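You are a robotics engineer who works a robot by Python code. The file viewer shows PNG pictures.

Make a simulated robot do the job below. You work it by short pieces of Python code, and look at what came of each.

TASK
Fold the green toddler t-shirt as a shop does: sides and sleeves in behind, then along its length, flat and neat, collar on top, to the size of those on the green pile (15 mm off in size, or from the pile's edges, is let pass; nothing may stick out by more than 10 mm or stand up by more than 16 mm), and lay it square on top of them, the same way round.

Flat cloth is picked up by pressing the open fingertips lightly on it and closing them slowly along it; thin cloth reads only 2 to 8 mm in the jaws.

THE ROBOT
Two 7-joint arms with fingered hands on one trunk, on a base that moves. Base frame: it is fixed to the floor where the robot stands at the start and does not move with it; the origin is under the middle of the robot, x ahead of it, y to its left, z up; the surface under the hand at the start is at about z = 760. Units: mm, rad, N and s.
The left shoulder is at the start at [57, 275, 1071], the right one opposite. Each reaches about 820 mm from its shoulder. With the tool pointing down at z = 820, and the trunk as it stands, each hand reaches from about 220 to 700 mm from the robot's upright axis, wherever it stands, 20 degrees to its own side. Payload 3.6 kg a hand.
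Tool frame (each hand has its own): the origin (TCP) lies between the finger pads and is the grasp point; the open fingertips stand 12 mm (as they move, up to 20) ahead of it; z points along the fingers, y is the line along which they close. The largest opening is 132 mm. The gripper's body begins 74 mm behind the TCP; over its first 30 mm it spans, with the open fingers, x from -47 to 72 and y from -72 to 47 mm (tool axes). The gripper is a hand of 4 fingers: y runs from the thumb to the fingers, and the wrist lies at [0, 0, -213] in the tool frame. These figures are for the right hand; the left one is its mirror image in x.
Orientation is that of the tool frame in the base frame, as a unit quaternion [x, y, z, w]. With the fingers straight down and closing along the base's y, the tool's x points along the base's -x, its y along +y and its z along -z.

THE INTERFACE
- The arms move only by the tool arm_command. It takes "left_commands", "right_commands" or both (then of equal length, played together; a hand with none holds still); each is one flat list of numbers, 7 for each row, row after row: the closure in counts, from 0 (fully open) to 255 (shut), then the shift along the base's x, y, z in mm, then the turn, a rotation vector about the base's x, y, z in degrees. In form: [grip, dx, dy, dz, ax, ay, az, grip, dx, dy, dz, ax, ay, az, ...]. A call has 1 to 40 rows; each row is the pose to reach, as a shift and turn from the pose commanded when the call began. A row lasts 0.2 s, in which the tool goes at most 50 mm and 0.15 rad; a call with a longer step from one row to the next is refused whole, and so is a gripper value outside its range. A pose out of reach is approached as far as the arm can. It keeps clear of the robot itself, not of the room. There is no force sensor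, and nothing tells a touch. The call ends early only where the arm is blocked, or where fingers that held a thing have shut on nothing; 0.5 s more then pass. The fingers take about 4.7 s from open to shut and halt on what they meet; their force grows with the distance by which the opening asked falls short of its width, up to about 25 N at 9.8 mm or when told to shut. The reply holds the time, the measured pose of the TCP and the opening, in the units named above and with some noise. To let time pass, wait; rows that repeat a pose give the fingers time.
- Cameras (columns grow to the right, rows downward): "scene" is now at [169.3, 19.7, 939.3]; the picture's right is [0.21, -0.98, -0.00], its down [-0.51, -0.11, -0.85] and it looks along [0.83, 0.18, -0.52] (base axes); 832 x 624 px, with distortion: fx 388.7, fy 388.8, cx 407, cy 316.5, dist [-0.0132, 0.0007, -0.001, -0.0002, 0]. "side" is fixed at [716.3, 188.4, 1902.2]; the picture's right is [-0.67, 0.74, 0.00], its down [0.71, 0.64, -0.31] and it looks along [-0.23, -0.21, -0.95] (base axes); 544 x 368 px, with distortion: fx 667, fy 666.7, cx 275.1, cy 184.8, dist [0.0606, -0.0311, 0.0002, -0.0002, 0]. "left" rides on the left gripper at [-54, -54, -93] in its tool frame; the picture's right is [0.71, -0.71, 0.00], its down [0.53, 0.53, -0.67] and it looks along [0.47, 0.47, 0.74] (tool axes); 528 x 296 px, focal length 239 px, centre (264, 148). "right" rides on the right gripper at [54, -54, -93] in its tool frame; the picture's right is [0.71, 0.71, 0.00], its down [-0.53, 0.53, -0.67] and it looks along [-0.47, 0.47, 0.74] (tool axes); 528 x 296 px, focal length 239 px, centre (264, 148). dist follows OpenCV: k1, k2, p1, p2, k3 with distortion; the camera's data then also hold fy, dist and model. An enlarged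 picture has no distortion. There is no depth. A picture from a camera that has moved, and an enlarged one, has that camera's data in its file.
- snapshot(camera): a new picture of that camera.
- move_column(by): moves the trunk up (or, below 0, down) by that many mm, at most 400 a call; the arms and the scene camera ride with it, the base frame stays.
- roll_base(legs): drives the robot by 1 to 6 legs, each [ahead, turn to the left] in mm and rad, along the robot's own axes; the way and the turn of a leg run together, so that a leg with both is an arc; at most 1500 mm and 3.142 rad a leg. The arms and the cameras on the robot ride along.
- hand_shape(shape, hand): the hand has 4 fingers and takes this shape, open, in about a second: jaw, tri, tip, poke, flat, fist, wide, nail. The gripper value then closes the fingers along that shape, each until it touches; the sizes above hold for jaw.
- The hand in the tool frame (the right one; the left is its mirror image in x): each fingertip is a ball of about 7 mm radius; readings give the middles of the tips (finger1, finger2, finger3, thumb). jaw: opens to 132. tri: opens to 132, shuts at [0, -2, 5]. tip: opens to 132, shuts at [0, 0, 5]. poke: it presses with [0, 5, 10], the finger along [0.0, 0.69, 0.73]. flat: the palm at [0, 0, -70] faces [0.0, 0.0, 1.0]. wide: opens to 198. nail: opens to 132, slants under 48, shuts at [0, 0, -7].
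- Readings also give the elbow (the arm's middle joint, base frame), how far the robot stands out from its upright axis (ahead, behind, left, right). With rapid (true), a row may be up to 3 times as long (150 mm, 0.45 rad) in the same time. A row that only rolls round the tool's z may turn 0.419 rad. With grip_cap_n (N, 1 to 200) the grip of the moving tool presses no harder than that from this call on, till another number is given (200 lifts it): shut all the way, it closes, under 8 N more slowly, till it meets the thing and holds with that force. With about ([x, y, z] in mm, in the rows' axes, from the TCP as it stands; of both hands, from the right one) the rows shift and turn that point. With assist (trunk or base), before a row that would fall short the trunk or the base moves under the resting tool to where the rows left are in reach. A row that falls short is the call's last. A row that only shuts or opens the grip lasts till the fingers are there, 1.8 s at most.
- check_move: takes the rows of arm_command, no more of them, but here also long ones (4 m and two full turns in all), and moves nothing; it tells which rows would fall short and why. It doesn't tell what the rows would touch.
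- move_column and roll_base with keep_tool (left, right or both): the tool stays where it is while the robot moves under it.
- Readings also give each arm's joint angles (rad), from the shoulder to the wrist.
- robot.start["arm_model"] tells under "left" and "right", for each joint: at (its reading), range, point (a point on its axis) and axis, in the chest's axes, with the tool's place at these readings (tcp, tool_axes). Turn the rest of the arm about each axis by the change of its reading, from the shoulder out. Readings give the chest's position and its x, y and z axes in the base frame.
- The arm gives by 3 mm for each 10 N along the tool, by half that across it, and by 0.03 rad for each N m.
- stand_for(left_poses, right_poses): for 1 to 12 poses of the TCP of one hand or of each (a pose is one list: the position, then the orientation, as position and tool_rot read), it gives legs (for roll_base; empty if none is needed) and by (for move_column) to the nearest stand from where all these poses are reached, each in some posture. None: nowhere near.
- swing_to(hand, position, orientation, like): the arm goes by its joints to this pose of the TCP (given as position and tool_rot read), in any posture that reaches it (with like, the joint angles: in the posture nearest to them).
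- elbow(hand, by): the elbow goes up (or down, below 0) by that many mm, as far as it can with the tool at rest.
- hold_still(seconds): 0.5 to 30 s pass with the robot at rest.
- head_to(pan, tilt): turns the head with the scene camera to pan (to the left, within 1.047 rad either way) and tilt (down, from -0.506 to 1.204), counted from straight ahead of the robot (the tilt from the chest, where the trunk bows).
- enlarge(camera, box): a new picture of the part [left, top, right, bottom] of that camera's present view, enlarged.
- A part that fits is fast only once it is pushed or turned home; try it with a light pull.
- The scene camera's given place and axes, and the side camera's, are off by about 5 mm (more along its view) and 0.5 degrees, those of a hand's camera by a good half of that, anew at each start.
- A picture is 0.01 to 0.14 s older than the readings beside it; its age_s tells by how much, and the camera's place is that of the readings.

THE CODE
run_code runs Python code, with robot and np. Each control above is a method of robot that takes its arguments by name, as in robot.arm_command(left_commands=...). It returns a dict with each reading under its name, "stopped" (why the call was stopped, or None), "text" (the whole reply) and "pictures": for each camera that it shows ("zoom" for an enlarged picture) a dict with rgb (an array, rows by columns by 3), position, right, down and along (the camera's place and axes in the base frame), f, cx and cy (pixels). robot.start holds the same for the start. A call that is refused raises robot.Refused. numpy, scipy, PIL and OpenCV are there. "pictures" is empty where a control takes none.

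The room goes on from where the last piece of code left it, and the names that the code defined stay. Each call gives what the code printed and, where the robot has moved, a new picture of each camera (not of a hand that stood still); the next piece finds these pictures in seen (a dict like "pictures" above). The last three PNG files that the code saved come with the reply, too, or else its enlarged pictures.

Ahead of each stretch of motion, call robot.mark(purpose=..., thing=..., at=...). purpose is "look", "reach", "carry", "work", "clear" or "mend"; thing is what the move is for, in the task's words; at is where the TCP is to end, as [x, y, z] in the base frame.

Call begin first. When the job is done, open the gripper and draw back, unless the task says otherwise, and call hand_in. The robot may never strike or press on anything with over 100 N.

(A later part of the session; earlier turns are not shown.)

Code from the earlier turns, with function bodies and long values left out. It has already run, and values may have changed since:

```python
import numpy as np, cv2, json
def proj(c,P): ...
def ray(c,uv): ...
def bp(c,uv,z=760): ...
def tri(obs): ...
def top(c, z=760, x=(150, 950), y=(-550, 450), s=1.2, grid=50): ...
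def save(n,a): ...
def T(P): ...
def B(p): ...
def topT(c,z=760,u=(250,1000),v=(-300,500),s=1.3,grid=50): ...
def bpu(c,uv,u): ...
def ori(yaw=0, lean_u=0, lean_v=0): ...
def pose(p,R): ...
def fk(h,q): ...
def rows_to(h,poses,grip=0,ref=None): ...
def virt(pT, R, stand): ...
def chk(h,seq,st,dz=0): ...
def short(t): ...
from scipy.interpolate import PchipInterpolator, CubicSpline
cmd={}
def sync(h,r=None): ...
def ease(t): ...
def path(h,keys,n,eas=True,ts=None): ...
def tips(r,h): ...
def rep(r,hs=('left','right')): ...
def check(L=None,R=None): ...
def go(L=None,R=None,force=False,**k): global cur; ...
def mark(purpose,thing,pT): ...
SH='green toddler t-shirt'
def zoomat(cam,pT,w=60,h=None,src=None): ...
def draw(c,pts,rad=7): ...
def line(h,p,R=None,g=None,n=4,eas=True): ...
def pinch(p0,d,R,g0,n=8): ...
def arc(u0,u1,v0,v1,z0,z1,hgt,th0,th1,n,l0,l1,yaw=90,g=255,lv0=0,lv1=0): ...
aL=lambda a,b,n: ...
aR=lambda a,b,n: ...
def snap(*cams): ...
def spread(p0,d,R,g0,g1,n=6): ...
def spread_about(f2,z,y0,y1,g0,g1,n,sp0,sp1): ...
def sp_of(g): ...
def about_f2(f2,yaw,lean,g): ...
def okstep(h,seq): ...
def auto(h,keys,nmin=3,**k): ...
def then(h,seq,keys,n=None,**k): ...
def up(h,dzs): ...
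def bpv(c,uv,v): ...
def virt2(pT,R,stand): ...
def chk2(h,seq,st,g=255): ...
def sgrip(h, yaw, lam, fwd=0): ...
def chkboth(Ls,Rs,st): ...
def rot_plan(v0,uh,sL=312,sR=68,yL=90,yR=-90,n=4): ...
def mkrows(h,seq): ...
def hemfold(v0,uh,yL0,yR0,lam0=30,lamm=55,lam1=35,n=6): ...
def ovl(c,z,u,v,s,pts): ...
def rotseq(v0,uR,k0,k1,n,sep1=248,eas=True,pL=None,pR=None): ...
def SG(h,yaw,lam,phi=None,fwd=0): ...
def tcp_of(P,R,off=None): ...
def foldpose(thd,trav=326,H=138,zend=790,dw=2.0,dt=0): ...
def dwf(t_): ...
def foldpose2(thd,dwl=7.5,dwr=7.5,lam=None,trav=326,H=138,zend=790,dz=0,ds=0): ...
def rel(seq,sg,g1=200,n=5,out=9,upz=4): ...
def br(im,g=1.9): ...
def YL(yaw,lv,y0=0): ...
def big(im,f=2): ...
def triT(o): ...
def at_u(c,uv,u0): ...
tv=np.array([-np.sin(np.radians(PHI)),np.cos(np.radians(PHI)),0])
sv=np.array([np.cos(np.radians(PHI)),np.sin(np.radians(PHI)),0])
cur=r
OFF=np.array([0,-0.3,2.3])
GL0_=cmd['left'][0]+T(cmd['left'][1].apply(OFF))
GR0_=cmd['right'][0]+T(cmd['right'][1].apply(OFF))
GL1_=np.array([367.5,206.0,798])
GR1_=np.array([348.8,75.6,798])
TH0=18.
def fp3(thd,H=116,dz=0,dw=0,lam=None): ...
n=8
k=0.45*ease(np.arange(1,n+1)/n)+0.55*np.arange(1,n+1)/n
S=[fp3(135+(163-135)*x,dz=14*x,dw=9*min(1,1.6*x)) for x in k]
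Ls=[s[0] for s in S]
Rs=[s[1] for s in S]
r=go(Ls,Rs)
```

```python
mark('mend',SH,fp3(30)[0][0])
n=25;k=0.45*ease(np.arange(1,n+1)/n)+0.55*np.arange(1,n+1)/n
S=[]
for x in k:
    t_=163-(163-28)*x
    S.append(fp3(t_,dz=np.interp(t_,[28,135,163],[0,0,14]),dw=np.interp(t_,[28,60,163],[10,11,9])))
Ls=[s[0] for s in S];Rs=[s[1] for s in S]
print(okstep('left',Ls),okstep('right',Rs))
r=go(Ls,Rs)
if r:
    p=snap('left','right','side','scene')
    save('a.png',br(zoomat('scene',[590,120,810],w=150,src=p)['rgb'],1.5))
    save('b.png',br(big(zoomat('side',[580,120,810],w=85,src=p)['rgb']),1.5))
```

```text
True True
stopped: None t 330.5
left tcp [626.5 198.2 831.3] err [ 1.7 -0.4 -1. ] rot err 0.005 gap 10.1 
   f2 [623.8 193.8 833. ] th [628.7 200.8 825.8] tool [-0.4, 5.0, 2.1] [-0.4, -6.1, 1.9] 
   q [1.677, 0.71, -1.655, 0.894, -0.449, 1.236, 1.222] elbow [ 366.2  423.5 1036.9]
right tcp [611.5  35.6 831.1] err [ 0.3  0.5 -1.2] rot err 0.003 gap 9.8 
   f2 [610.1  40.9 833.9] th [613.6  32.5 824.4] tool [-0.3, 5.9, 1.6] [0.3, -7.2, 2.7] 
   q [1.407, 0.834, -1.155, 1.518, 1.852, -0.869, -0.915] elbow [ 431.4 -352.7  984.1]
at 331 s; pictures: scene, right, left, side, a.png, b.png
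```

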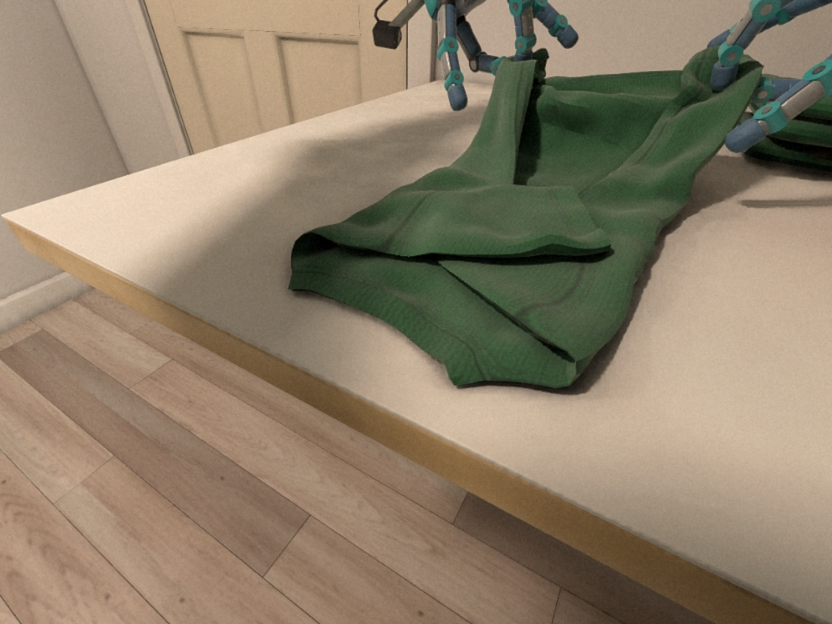

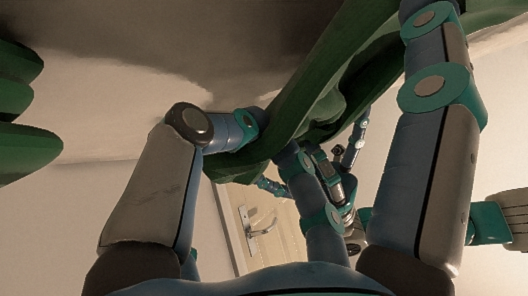

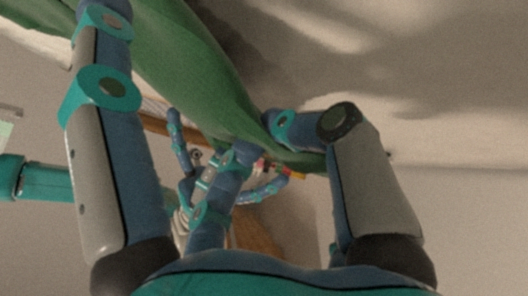

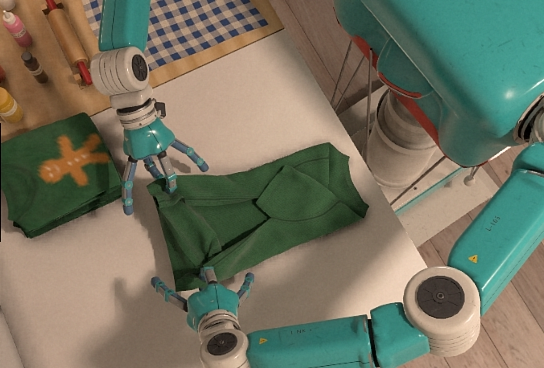

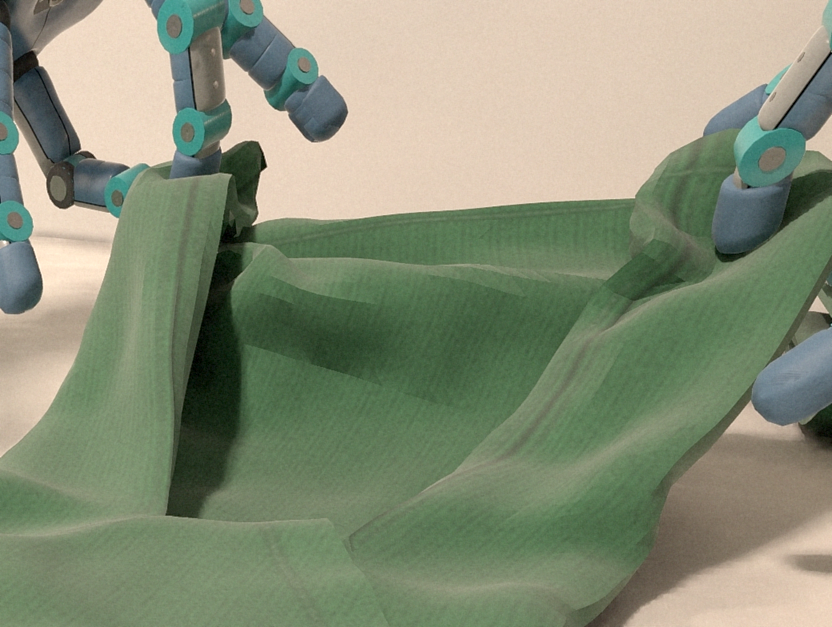

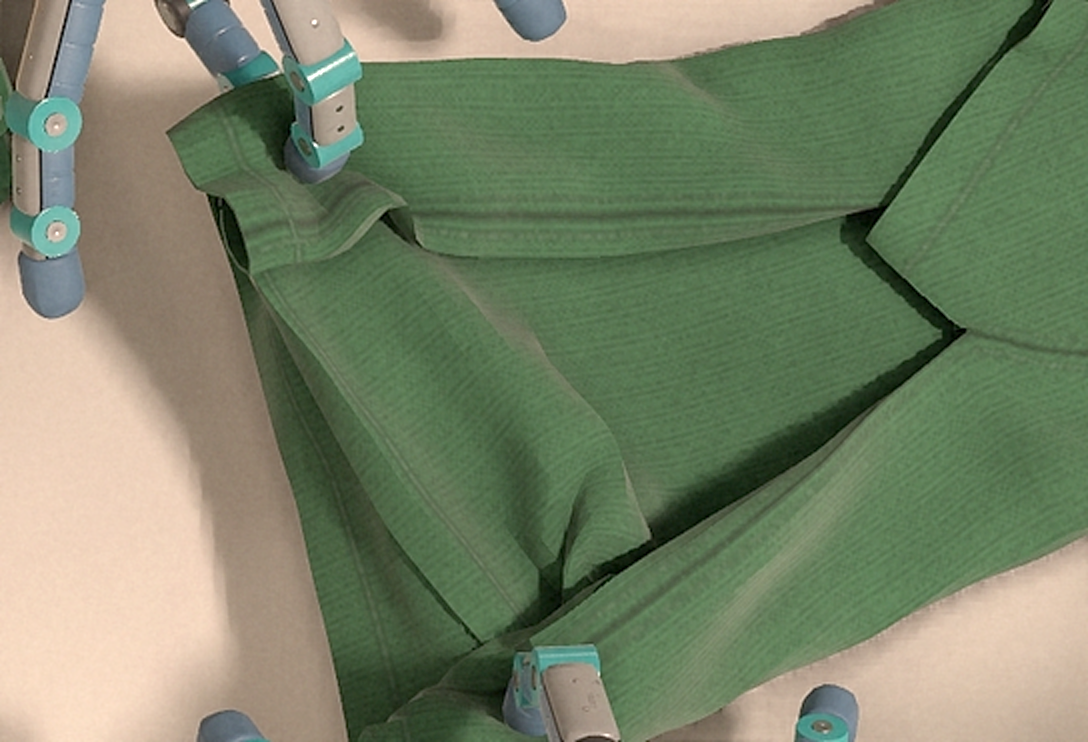

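```python
S=snap('scene','side','left','right')
save('a.png',big(S['scene']['rgb'],1.5))
z=zoomat('side',(520,120,780),w=110,src=S)
save('b.png',z['rgb'])
save('c.png',np.vstack([big(S['left']['rgb'],1.8),big(S['right']['rgb'],1.8)]))
rep(cur)
```

```text
stopped: None t 330.5
left tcp [626.5 198.2 831.3] err [ 1.7 -0.4 -1. ] rot err 0.005 gap 10.1 
   f2 [623.8 193.8 833. ] th [628.7 200.8 825.8] tool [-0.4, 5.0, 2.1] [-0.4, -6.1, 1.9] 
   q [1.677, 0.71, -1.655, 0.894, -0.449, 1.236, 1.222] elbow [ 366.2  423.5 1036.9]
right tcp [611.5  35.6 831.1] err [ 0.3  0.5 -1.2] rot err 0.003 gap 9.8 
   f2 [610.1  40.9 833.9] th [613.6  32.5 824.4] tool [-0.3, 5.9, 1.6] [0.3, -7.2, 2.7] 
   q [1.407, 0.834, -1.155, 1.518, 1.852, -0.869, -0.915] elbow [ 431.4 -352.7  984.1]
at 331 s; pictures: a.png, b.png, c.png
```

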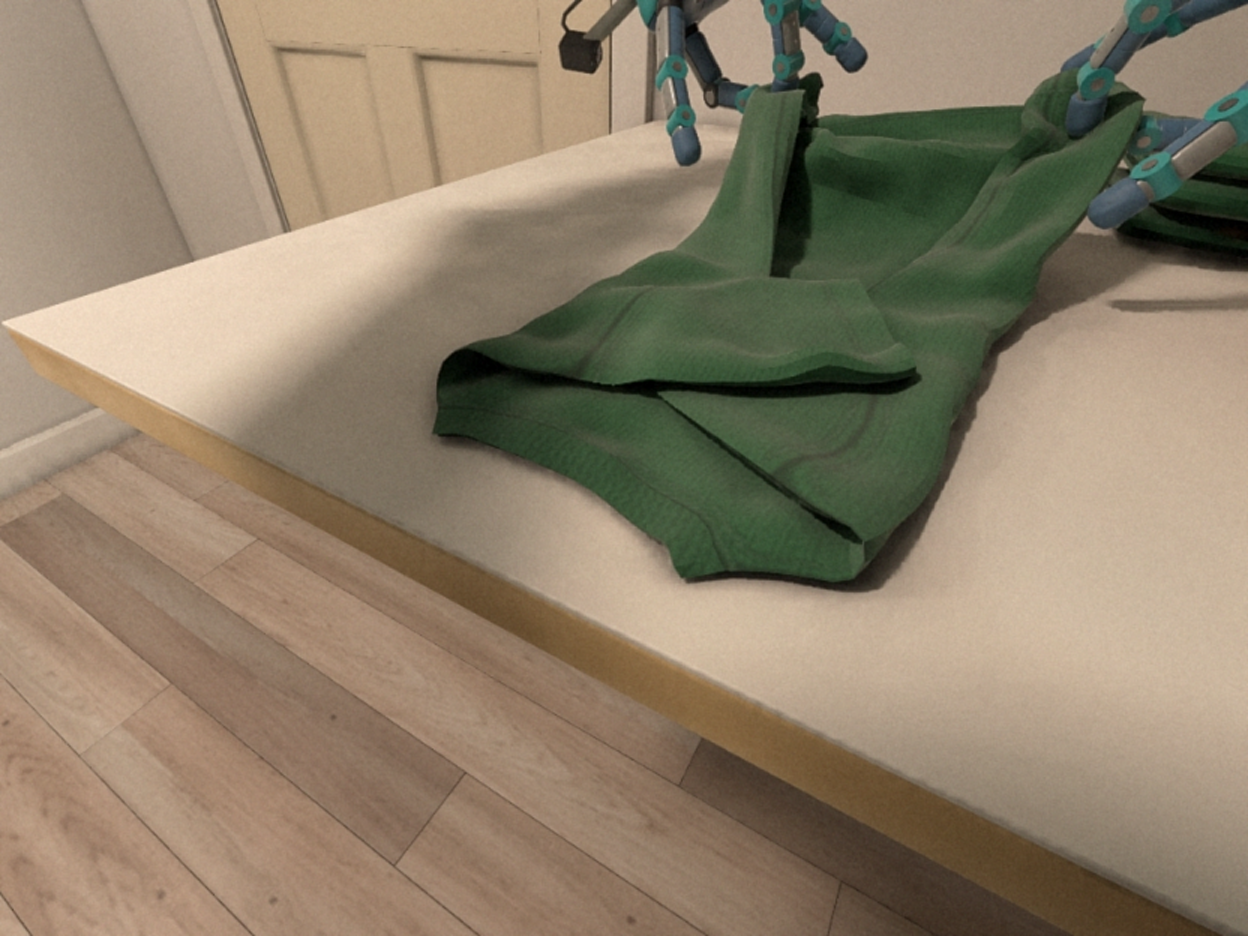

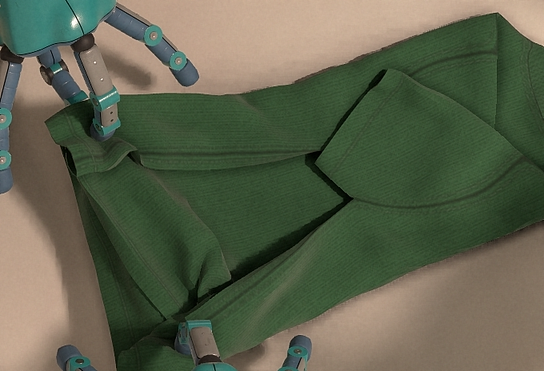

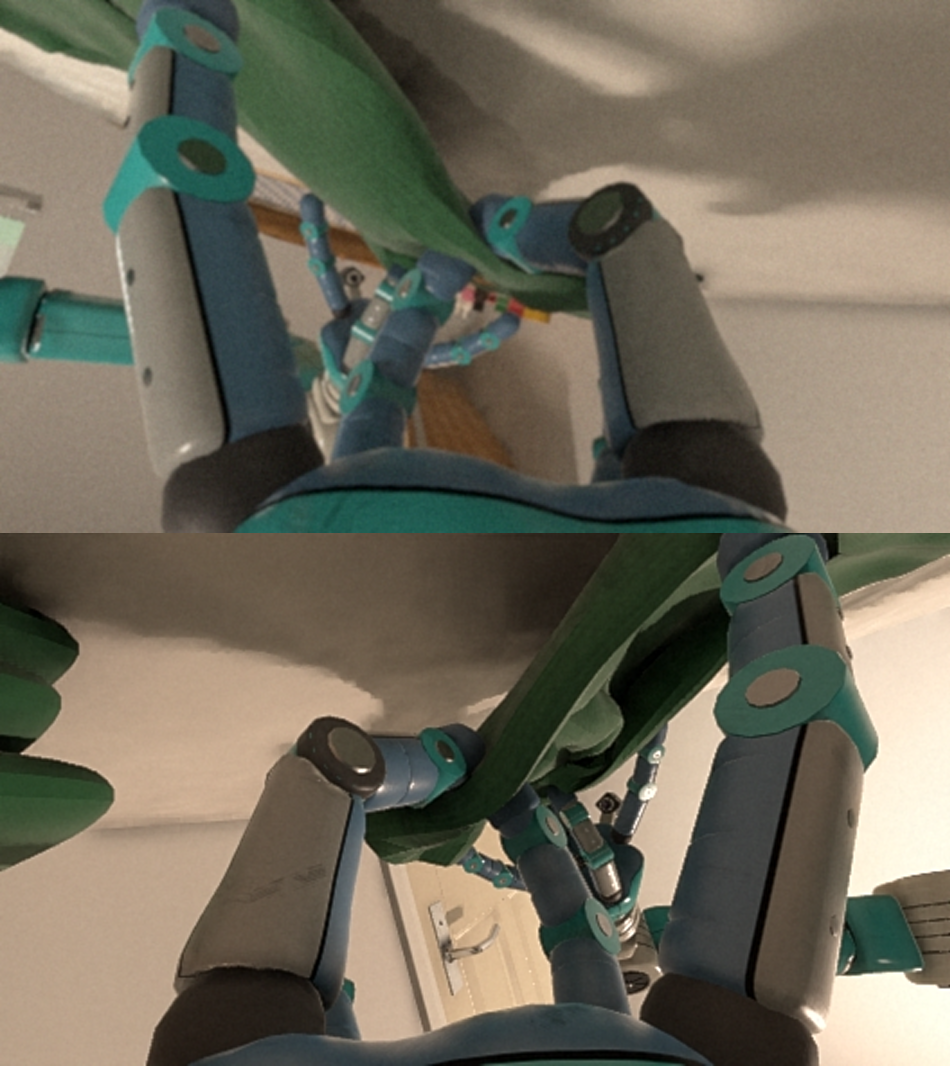

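```python
z=zoomat('side',(610,120,810),w=75,src=S)
save('a.png',big(br(z['rgb'],1.7),2))
z2=robot.enlarge(camera='scene',box=[440,0,832,294])['pictures']['zoom']
save('b.png',big(br(z2['rgb'],1.6),1.4))
z3=zoomat('side',(500,130,780),w=140,src=S)
save('c.png',br(topT(z3,770,u=(270,760),v=(-60,300),s=2.2,grid=50),1.6))
print(GL0_,GR0_,GL1_,GR1_,TH0,OFF,sv,tv)
```

```text
[632.9 185.7 811. ] [622.2  46.2 811. ] [367.5 206.  798. ] [348.8  75.6 798. ] 18.0 [ 0.  -0.3  2.3] [ 1.  -0.1  0. ] [0.1 1.  0. ]
at 331 s; pictures: a.png, b.png, c.png
```

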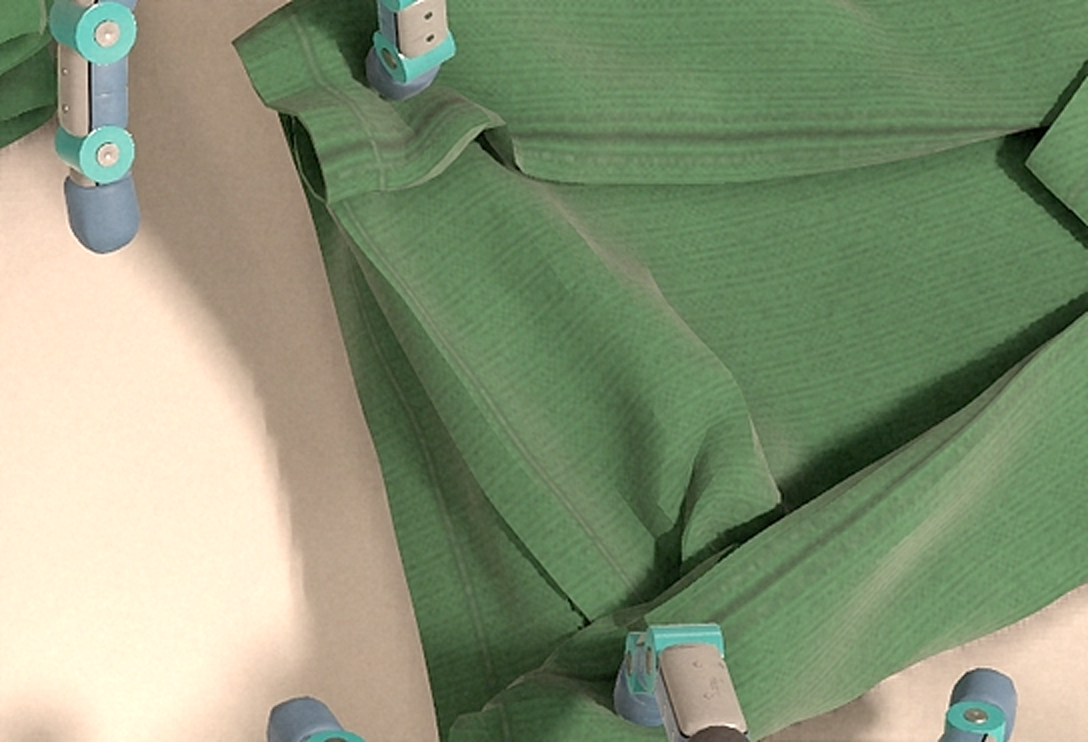

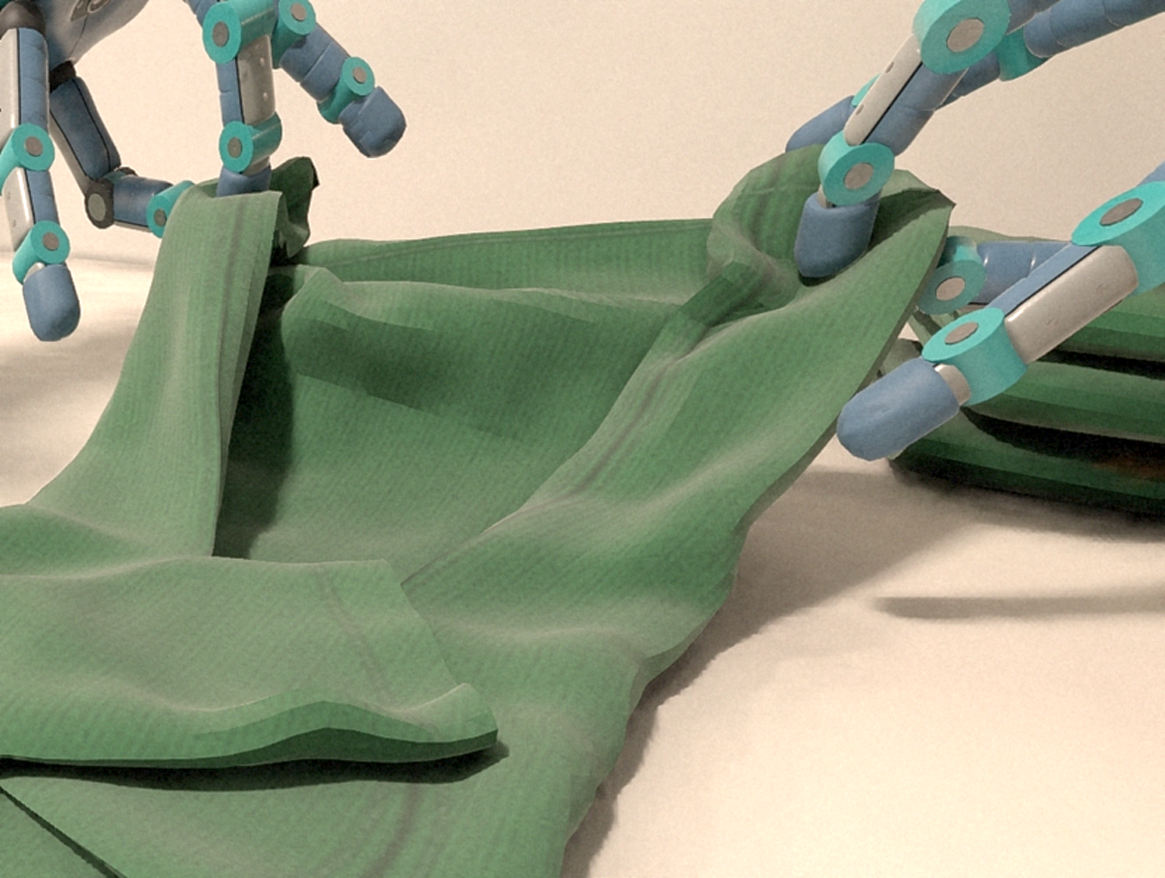

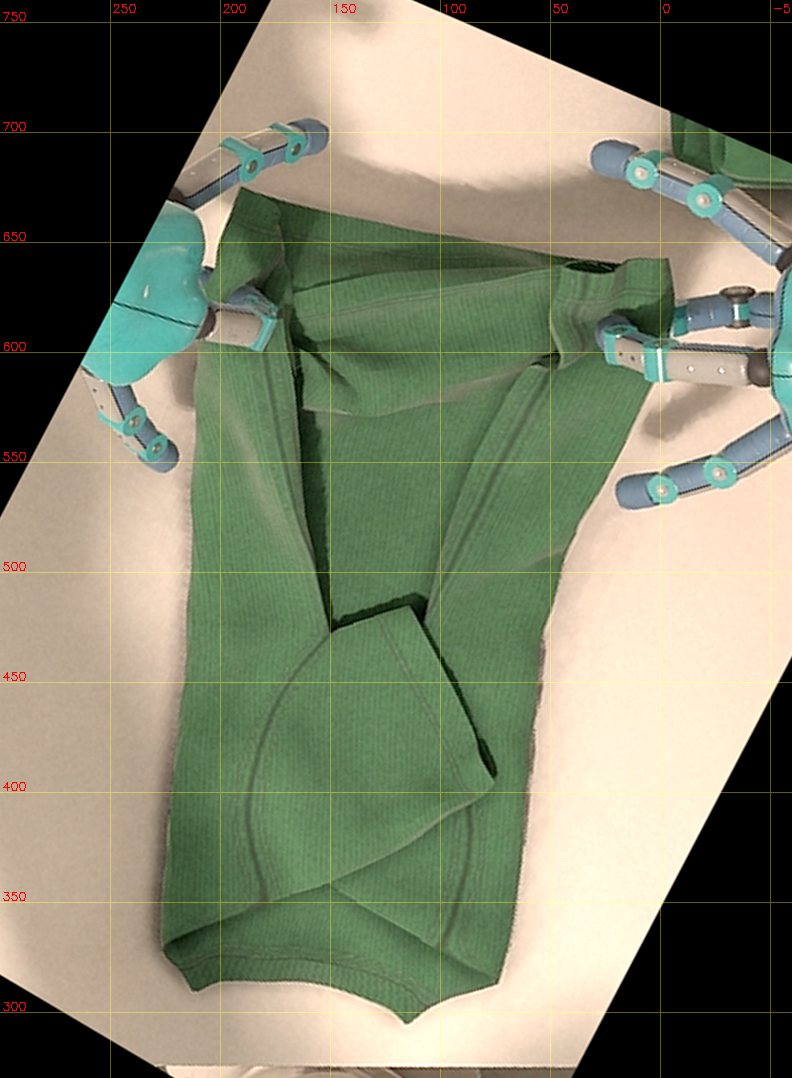

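```python
def kp(h,P,yaw,lam,g=255,fwd=0,phi=None):
    R=SG(h,yaw,lam,phi,fwd);return (tcp_of(P,R),R,g)
L=path('left',[kp('left',(636,192,806),170,32),kp('left',(640,183,781),178,16)],8)
R=path('right',[kp('right',(622,37,806),10,32),kp('right',(627,41,781),2,16)],8)
print(okstep('left',L),okstep('right',R));print(check(L,R))
print(cur['left_fingertips'],cur['right_fingertips'])
print(tips(cur,'left'),tips(cur,'right'))
```

```text
True True
every row is in reach
[[-76.6, 0.1, 3.2], [-0.4, 5.0, 2.1], [76.5, -0.4, 4.5], [-0.4, -6.1, 1.9]] [[76.3, 0.1, 4.2], [-0.3, 5.9, 1.6], [-75.4, 0.9, 3.8], [0.3, -7.2, 2.7]]
[[557.6 223.4 809. ]
 [623.8 193.8 833. ]
 [694.9 167.8 847.9]
 [628.7 200.8 825.8]] [[539.3  25.7 808.1]
 [610.1  40.9 833.9]
 [683.1  51.7 848.8]
 [613.6  32.5 824.4]]
at 331 s; pictures: scene, side
```

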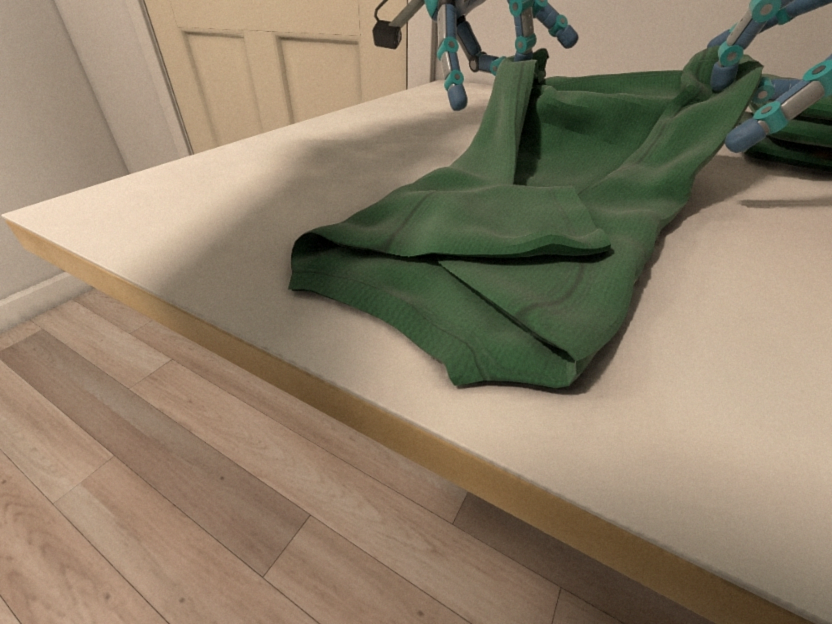

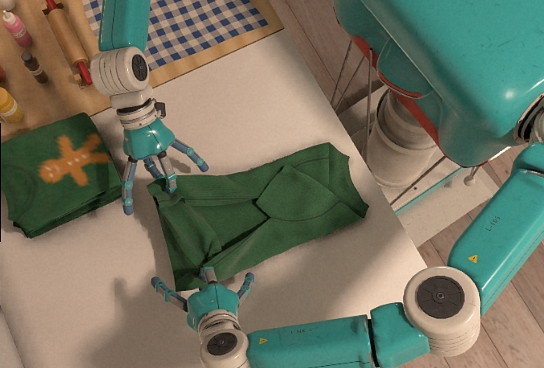

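```python
mark('mend','green toddler t-shirt (hem)',L[-1][0])
r=go(L,R)
S=snap('scene','side')
z3=zoomat('side',(560,130,780),w=110,src=S)
save('a.png',br(topT(z3,770,u=(440,740),v=(-40,280),s=3,grid=50),1.6))
z2=robot.enlarge(camera='scene',box=[440,20,832,314])['pictures']['zoom']
save('b.png',big(br(z2['rgb'],1.6),1.3))
```

```text
stopped: None t 333.1
left tcp [640.7 183.  782.8] err [ 0.7 -0.3 -0.5] rot err 0.006 gap 10.1 
   f2 [639.6 177.7 782.2] th [641.1 188.3 779.3] tool [-0.4, 5.0, 2.1] [-0.4, -6.1, 1.9] 
   q [1.862, 0.464, -2.005, 0.817, -0.613, 1.166, 1.768] elbow [ 384.4  339.5 1064.9]
right tcp [626.8  41.  782.9] err [-0.1  0.3 -0.4] rot err 0.005 gap 9.8 
   f2 [627.5  47.  783. ] th [626.1  34.8 778.3] tool [-0.3, 5.9, 1.6] [0.3, -7.2, 2.7] 
   q [1.648, 0.564, -1.414, 1.176, 1.775, -1.199, -0.48] elbow [ 452.5 -251.  1021. ]
at 333 s; pictures: scene, right, left, side, a.png, b.png
```

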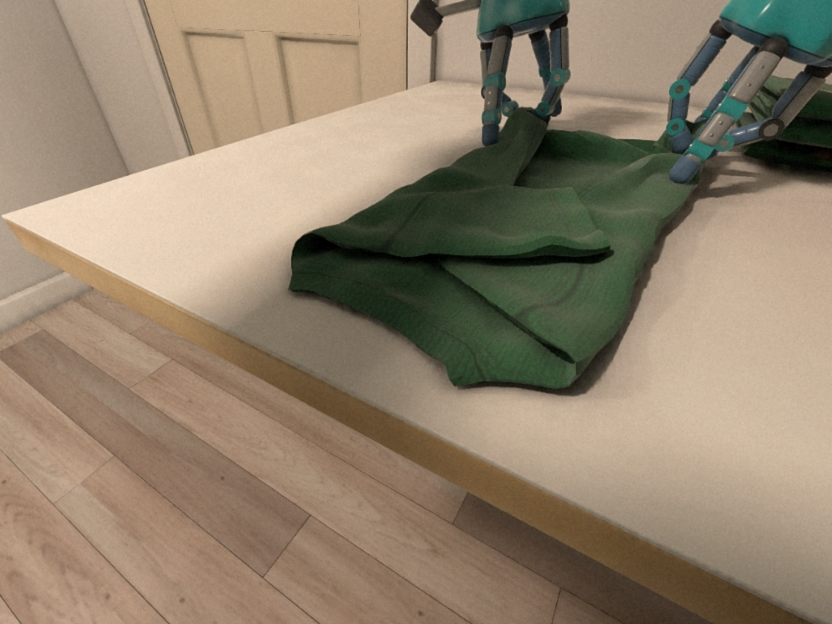

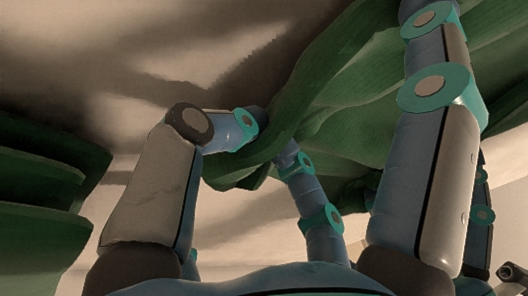

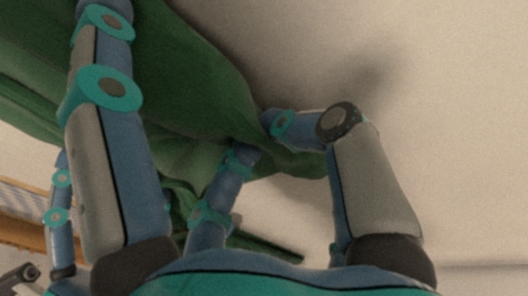

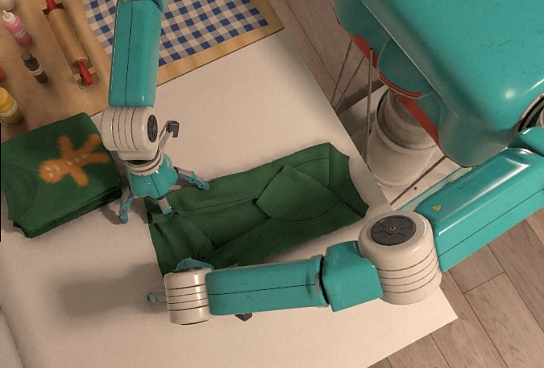

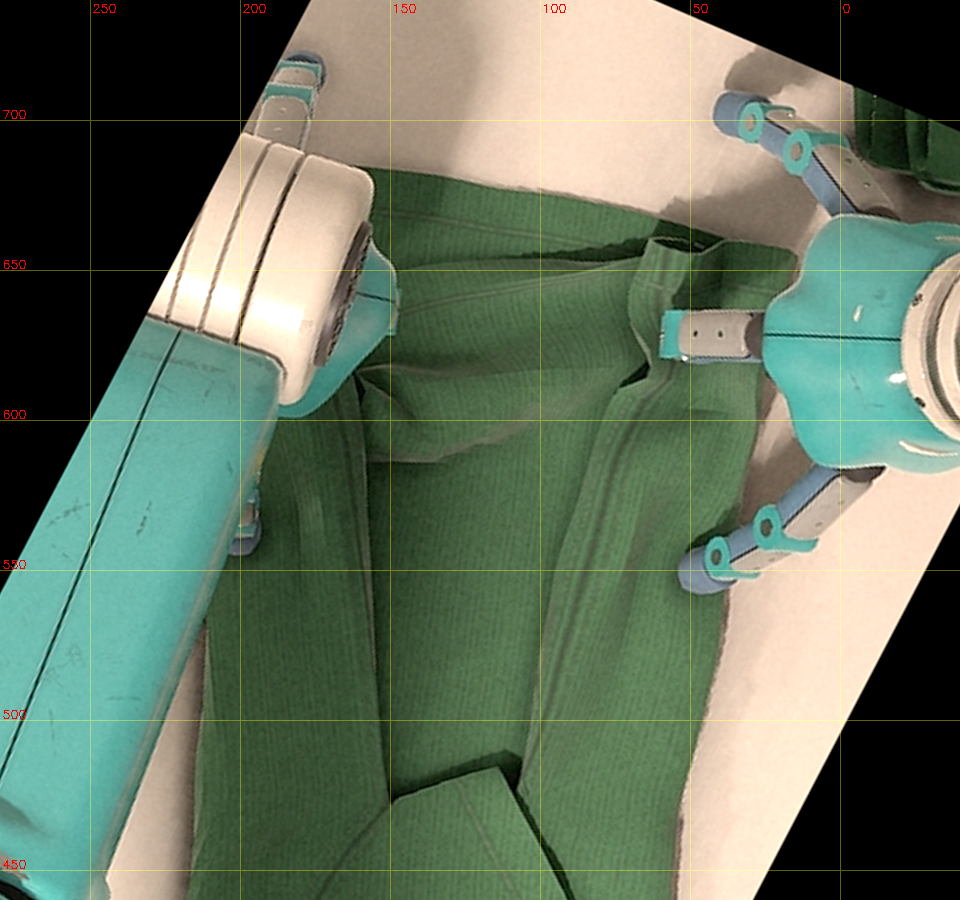

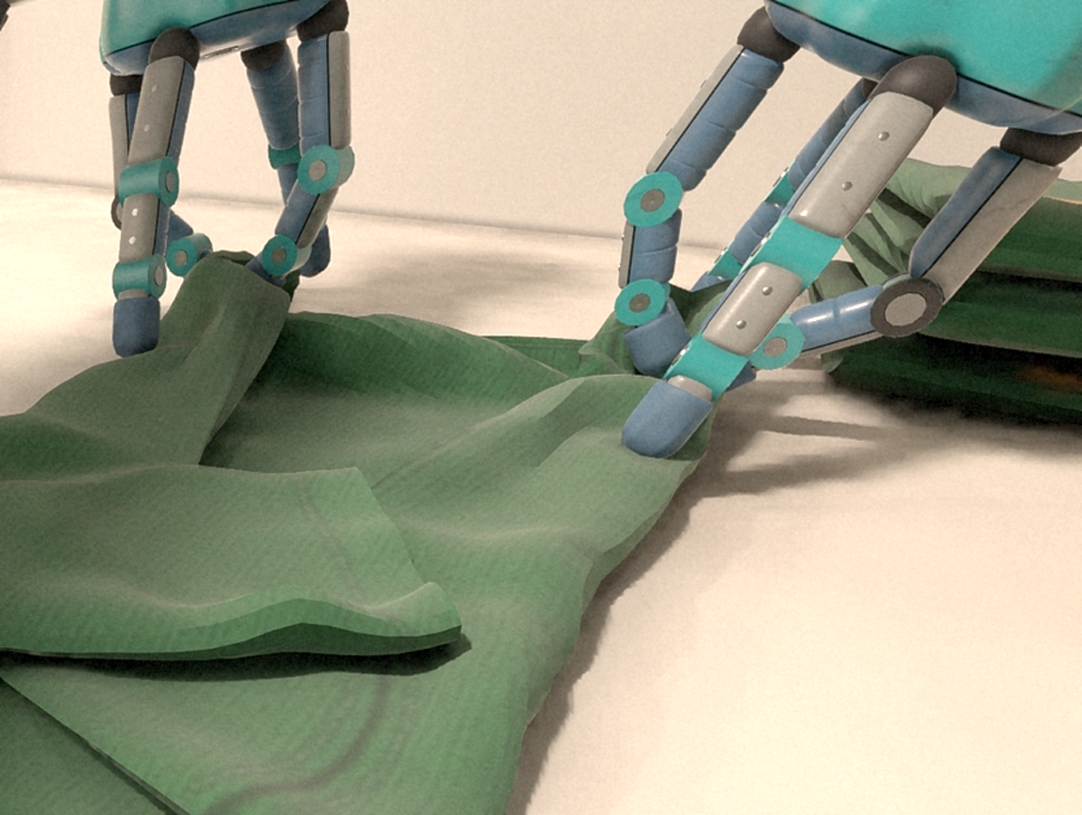

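```python
def rel(h,dv,g1=208):
    p,R,g=cmd[h]
    s=[(p+[0,dv*k,4*k],R,255+(g1-255)*k) for k in (1/3,2/3,1)]
    s+=[(p+[0,dv,5],R,g1),(p+[0,dv,14],R,g1),(p+[0,dv,28],R,g1)]
    return s
L=then('left',rel('left',-5),[kp('left',(632,200,835),178,28,208),kp('left',(625,235,850),178,42,208)],6)
R=then('right',rel('right',5),[kp('right',(622,38,835),2,24,208),kp('right',(615,25,855),2,30,208)],6)
print(okstep('left',L),okstep('right',R))
mark('clear','green toddler t-shirt (hem)',L[-1][0])
r=go(L,R)
S=snap('scene','side')
z3=zoomat('side',(590,130,780),w=90,src=S)
save('a.png',br(topT(z3,770,u=(460,720),v=(-20,260),s=3.5,grid=20),1.6))
z2=robot.enlarge(camera='scene',box=[440,60,760,300])['pictures']['zoom']
save('b.png',big(br(z2['rgb'],1.7),1.3))
```

```text
True True
stopped: None t 336.1
left tcp [625.9 236.5 851.3] err [ 0.8  0.2 -0.6] rot err 0.008 gap 24.6 
   f2 [623.  219.7 860.8] th [627.7 246.7 834.2] tool [-0.6, 19.0, 4.4] [0.0, -19.1, 5.7] 
   q [1.747, 0.764, -1.77, 0.885, -0.384, 1.286, 1.522] elbow [ 358.1  433.5 1061. ]
right tcp [615.6  24.6 856.9] err [ 0.7  0.5 -0.2] rot err 0.005 gap 23.4 
   f2 [616.7  43.7 861.9] th [615.4  11.3 842.9] tool [0.2, 19.1, 5.3] [-0.6, -18.5, 5.5] 
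   q [1.616, 0.792, -1.276, 1.421, 1.862, -1.1, -0.476] elbow [ 441.  -321.5 1038.1]
at 336 s; pictures: scene, right, left, side, a.png, b.png
```

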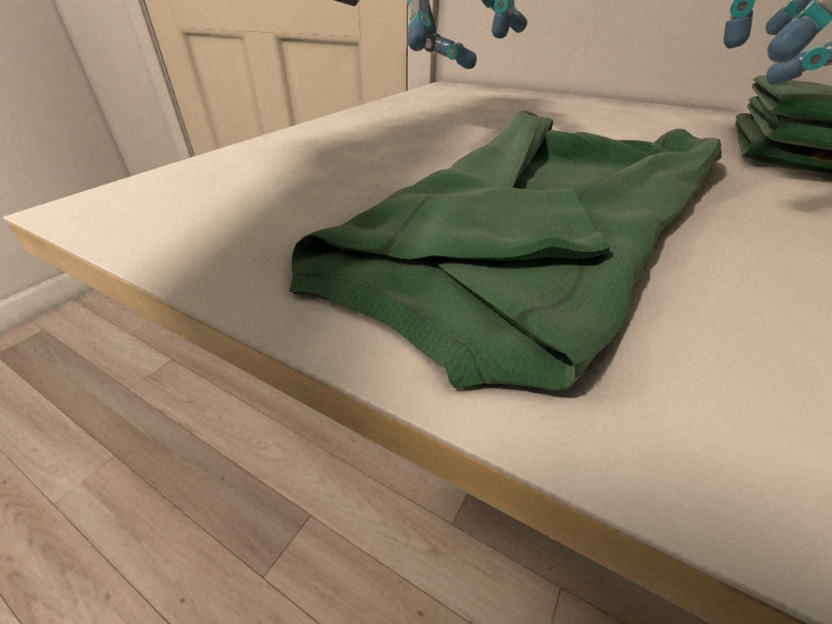

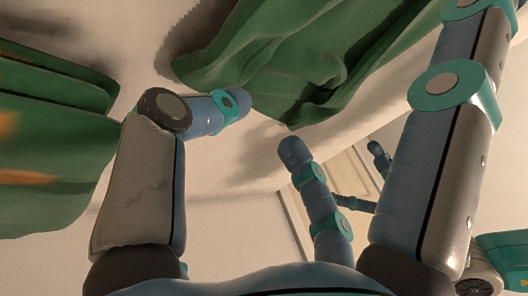

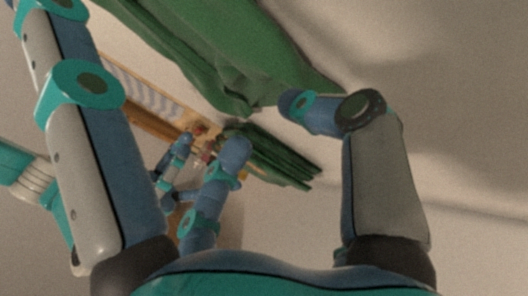

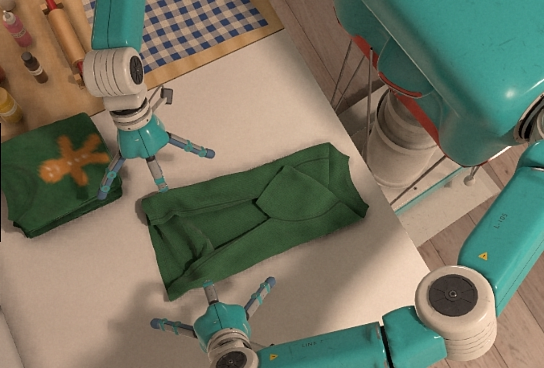

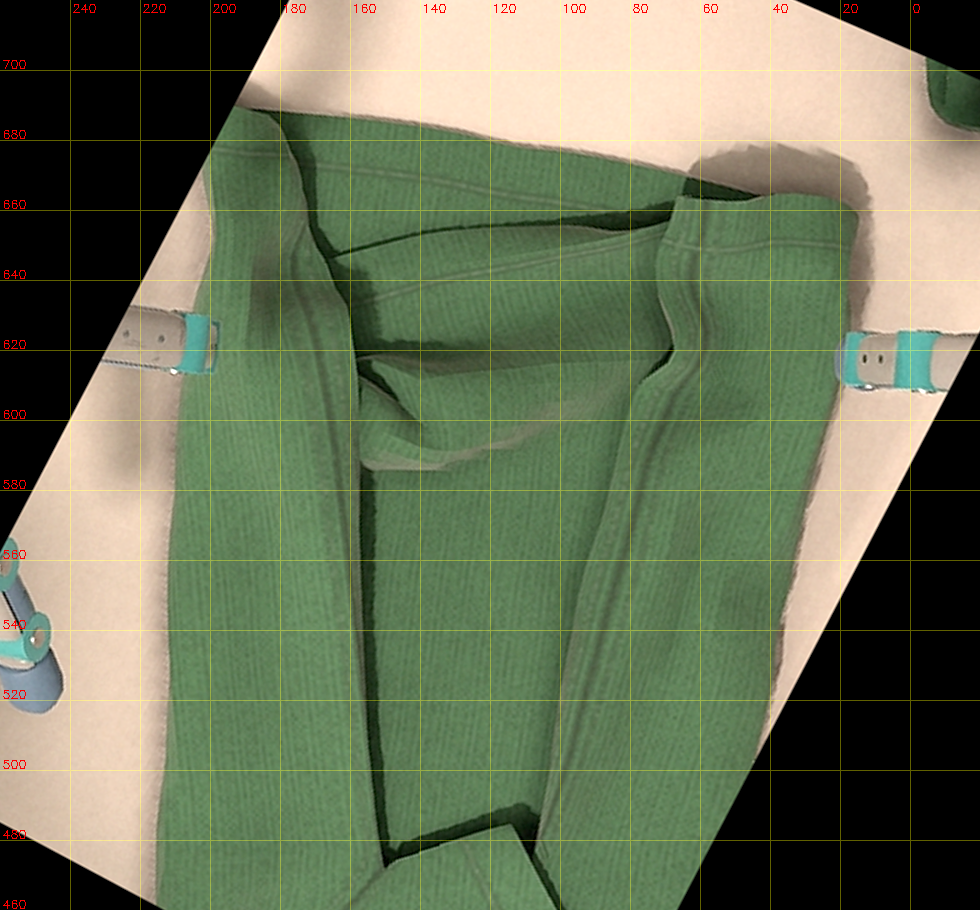

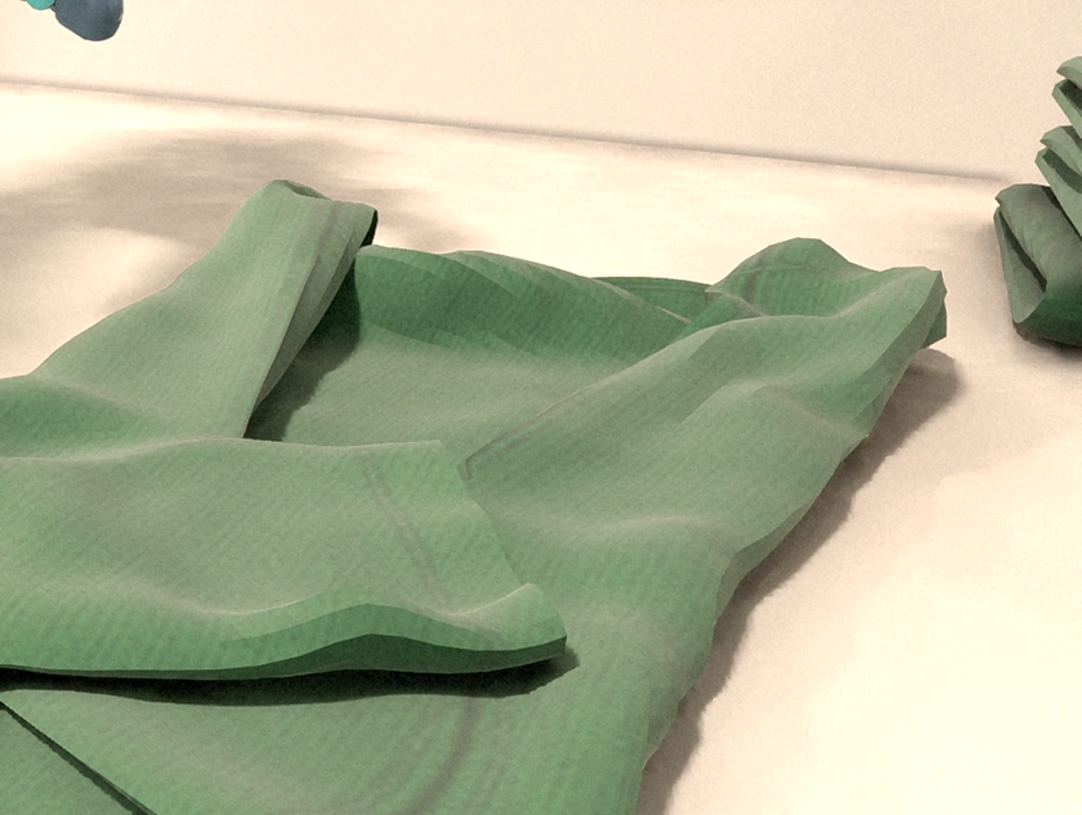

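```python
S=snap('scene','side','left','right')
zr=robot.enlarge(camera='right',box=[160,0,420,146])['pictures']['zoom']
zl=robot.enlarge(camera='left',box=[120,0,380,146])['pictures']['zoom']
save('a.png',big(br(np.ascontiguousarray(zr['rgb'][::-1,::-1]),2.6),2.2))
save('b.png',big(br(np.ascontiguousarray(zl['rgb'][::-1,::-1]),2.4),2.2))
zs=zoomat('side',(635,115,780),w=62,src=S)
save('c.png',big(br(zs['rgb'],1.9),2.2))
print(T(zr['position']),T(zl['position']),T(S['scene']['position']))
```

```text
[554.2 -64.4 909.4] [584.2 344.2 883.3] [197.   77.1 876.1]
at 336 s; pictures: a.png, b.png, c.png
```

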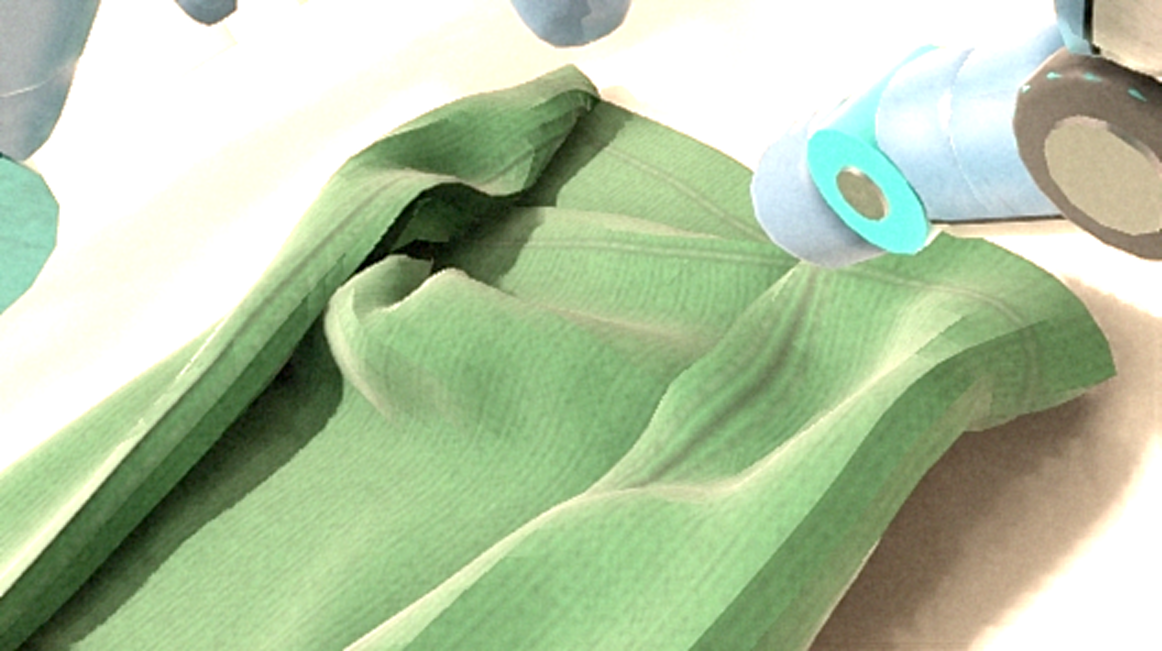

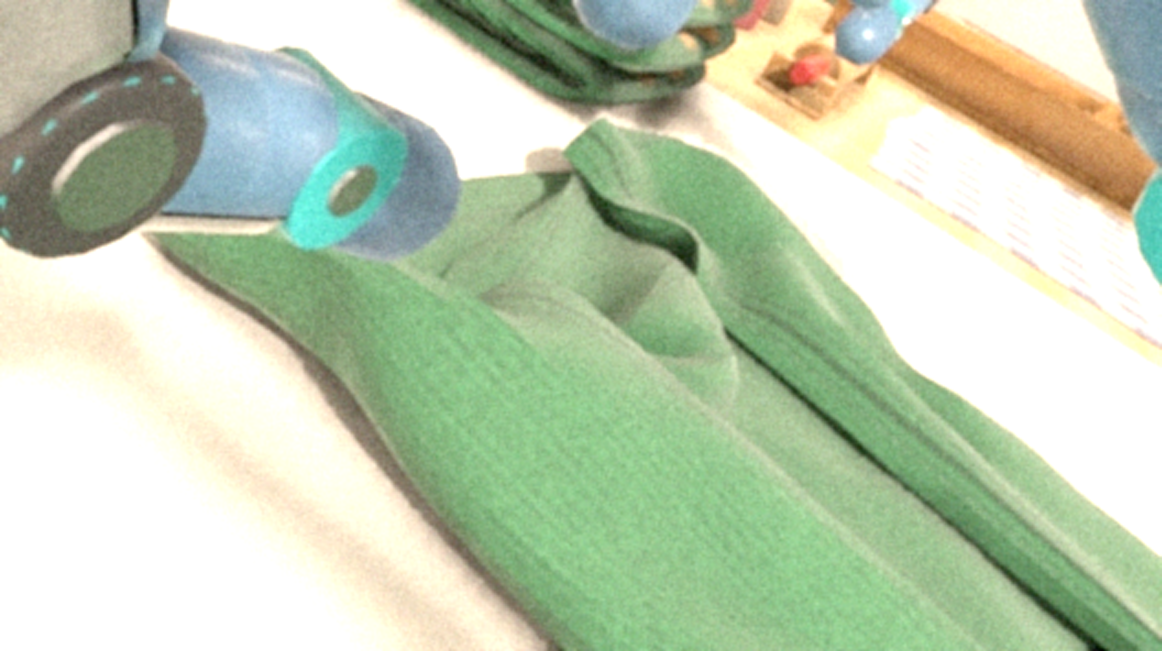

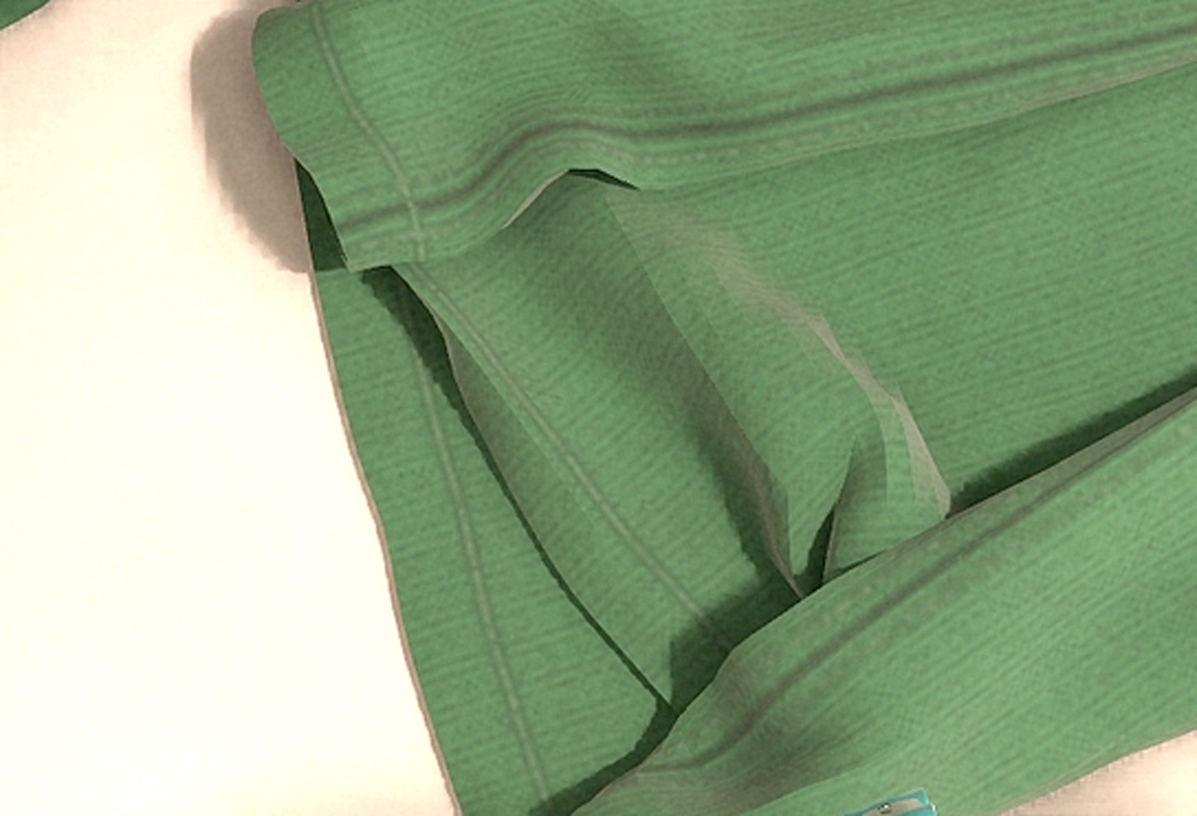

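```python
def fl(c,x,y,s=2.2):
    H,W=c['rgb'].shape[:2];return (W-1-x/s,H-1-y/s)
def ns(x,y,s=2.2): return (x/s,y/s)
print('L seam end on z',[T(bp(zr,fl(zr,525,190),z)) for z in (768,775,782)])
print('L corner',triT([(zr,fl(zr,572,66)),(S['side'],proj(z3,B((689,193,770)))*0+proj(S['side'],B((689,192,770))))]))
print('pleat crest',triT([(zr,fl(zr,455,270)),(zs,ns(800,598))]))
print('pleat near',triT([(zr,fl(zr,330,310)),(zs,ns(945,515))]))
print('arch',triT([(zr,fl(zr,450,183)),(zs,ns(730,655))]))
print('R seam end',triT([(zl,fl(zl,565,153)),(zs,ns(350,270))]))
print('R seam kink',triT([(zl,fl(zl,695,235)),(zs,ns(580,170))]))
print('R seam dip',triT([(zl,fl(zl,605,205)),(zs,ns(480,245))]))
print('R corner',triT([(zr,fl(zr,1115,372)),(zs,ns(258,15))]))
print('back hem',triT([(zr,fl(zr,520,208)),(zs,ns(675,712))]))
for n,(x,y) in dict(a=(300,222),b=(200,350),c=(400,175)).items(): print(n,[T(bp(zr,fl(zr,x,y),z)) for z in (780,790,800)])
```

```text
L seam end on z [array([646. , 167.7, 768. ]), array([641.4, 156.3, 775. ]), array([636.9, 144.8, 782. ])]
L corner (array([687.9, 193.3, 775. ]), array([0.8, 0.8]))
pleat crest (array([617.5, 158.3, 769.1]), array([0.2, 0.2]))
pleat near (array([589.1, 159.5, 781.5]), array([0.5, 0.5]))
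arch (array([631. , 165.8, 784.4]), array([1.9, 1.9]))
R seam end (array([661.2,  70.5, 784.2]), array([2., 2.]))
R seam kink (array([618. ,  74.5, 788.2]), array([0.9, 0.9]))
R seam dip (array([640.7,  76.8, 781.3]), array([0., 0.]))
R corner (array([658.8,  13.3, 764.6]), array([0.3, 0.3]))
back hem (array([644.2, 166.3, 765.5]), array([2.2, 2.2]))
a [array([603. , 208.4, 780. ]), array([599.3, 187.3, 790. ]), array([595.5, 166.3, 800. ])]
b [array([566.1, 185.4, 780. ]), array([565.2, 166.1, 790. ]), array([564.3, 146.8, 800. ])]
c [array([627.8, 194.8, 780. ]), array([622.1, 174.8, 790. ]), array([616.4, 154.8, 800. ])]
at 336 s; pictures: none, as the robot has not moved
```

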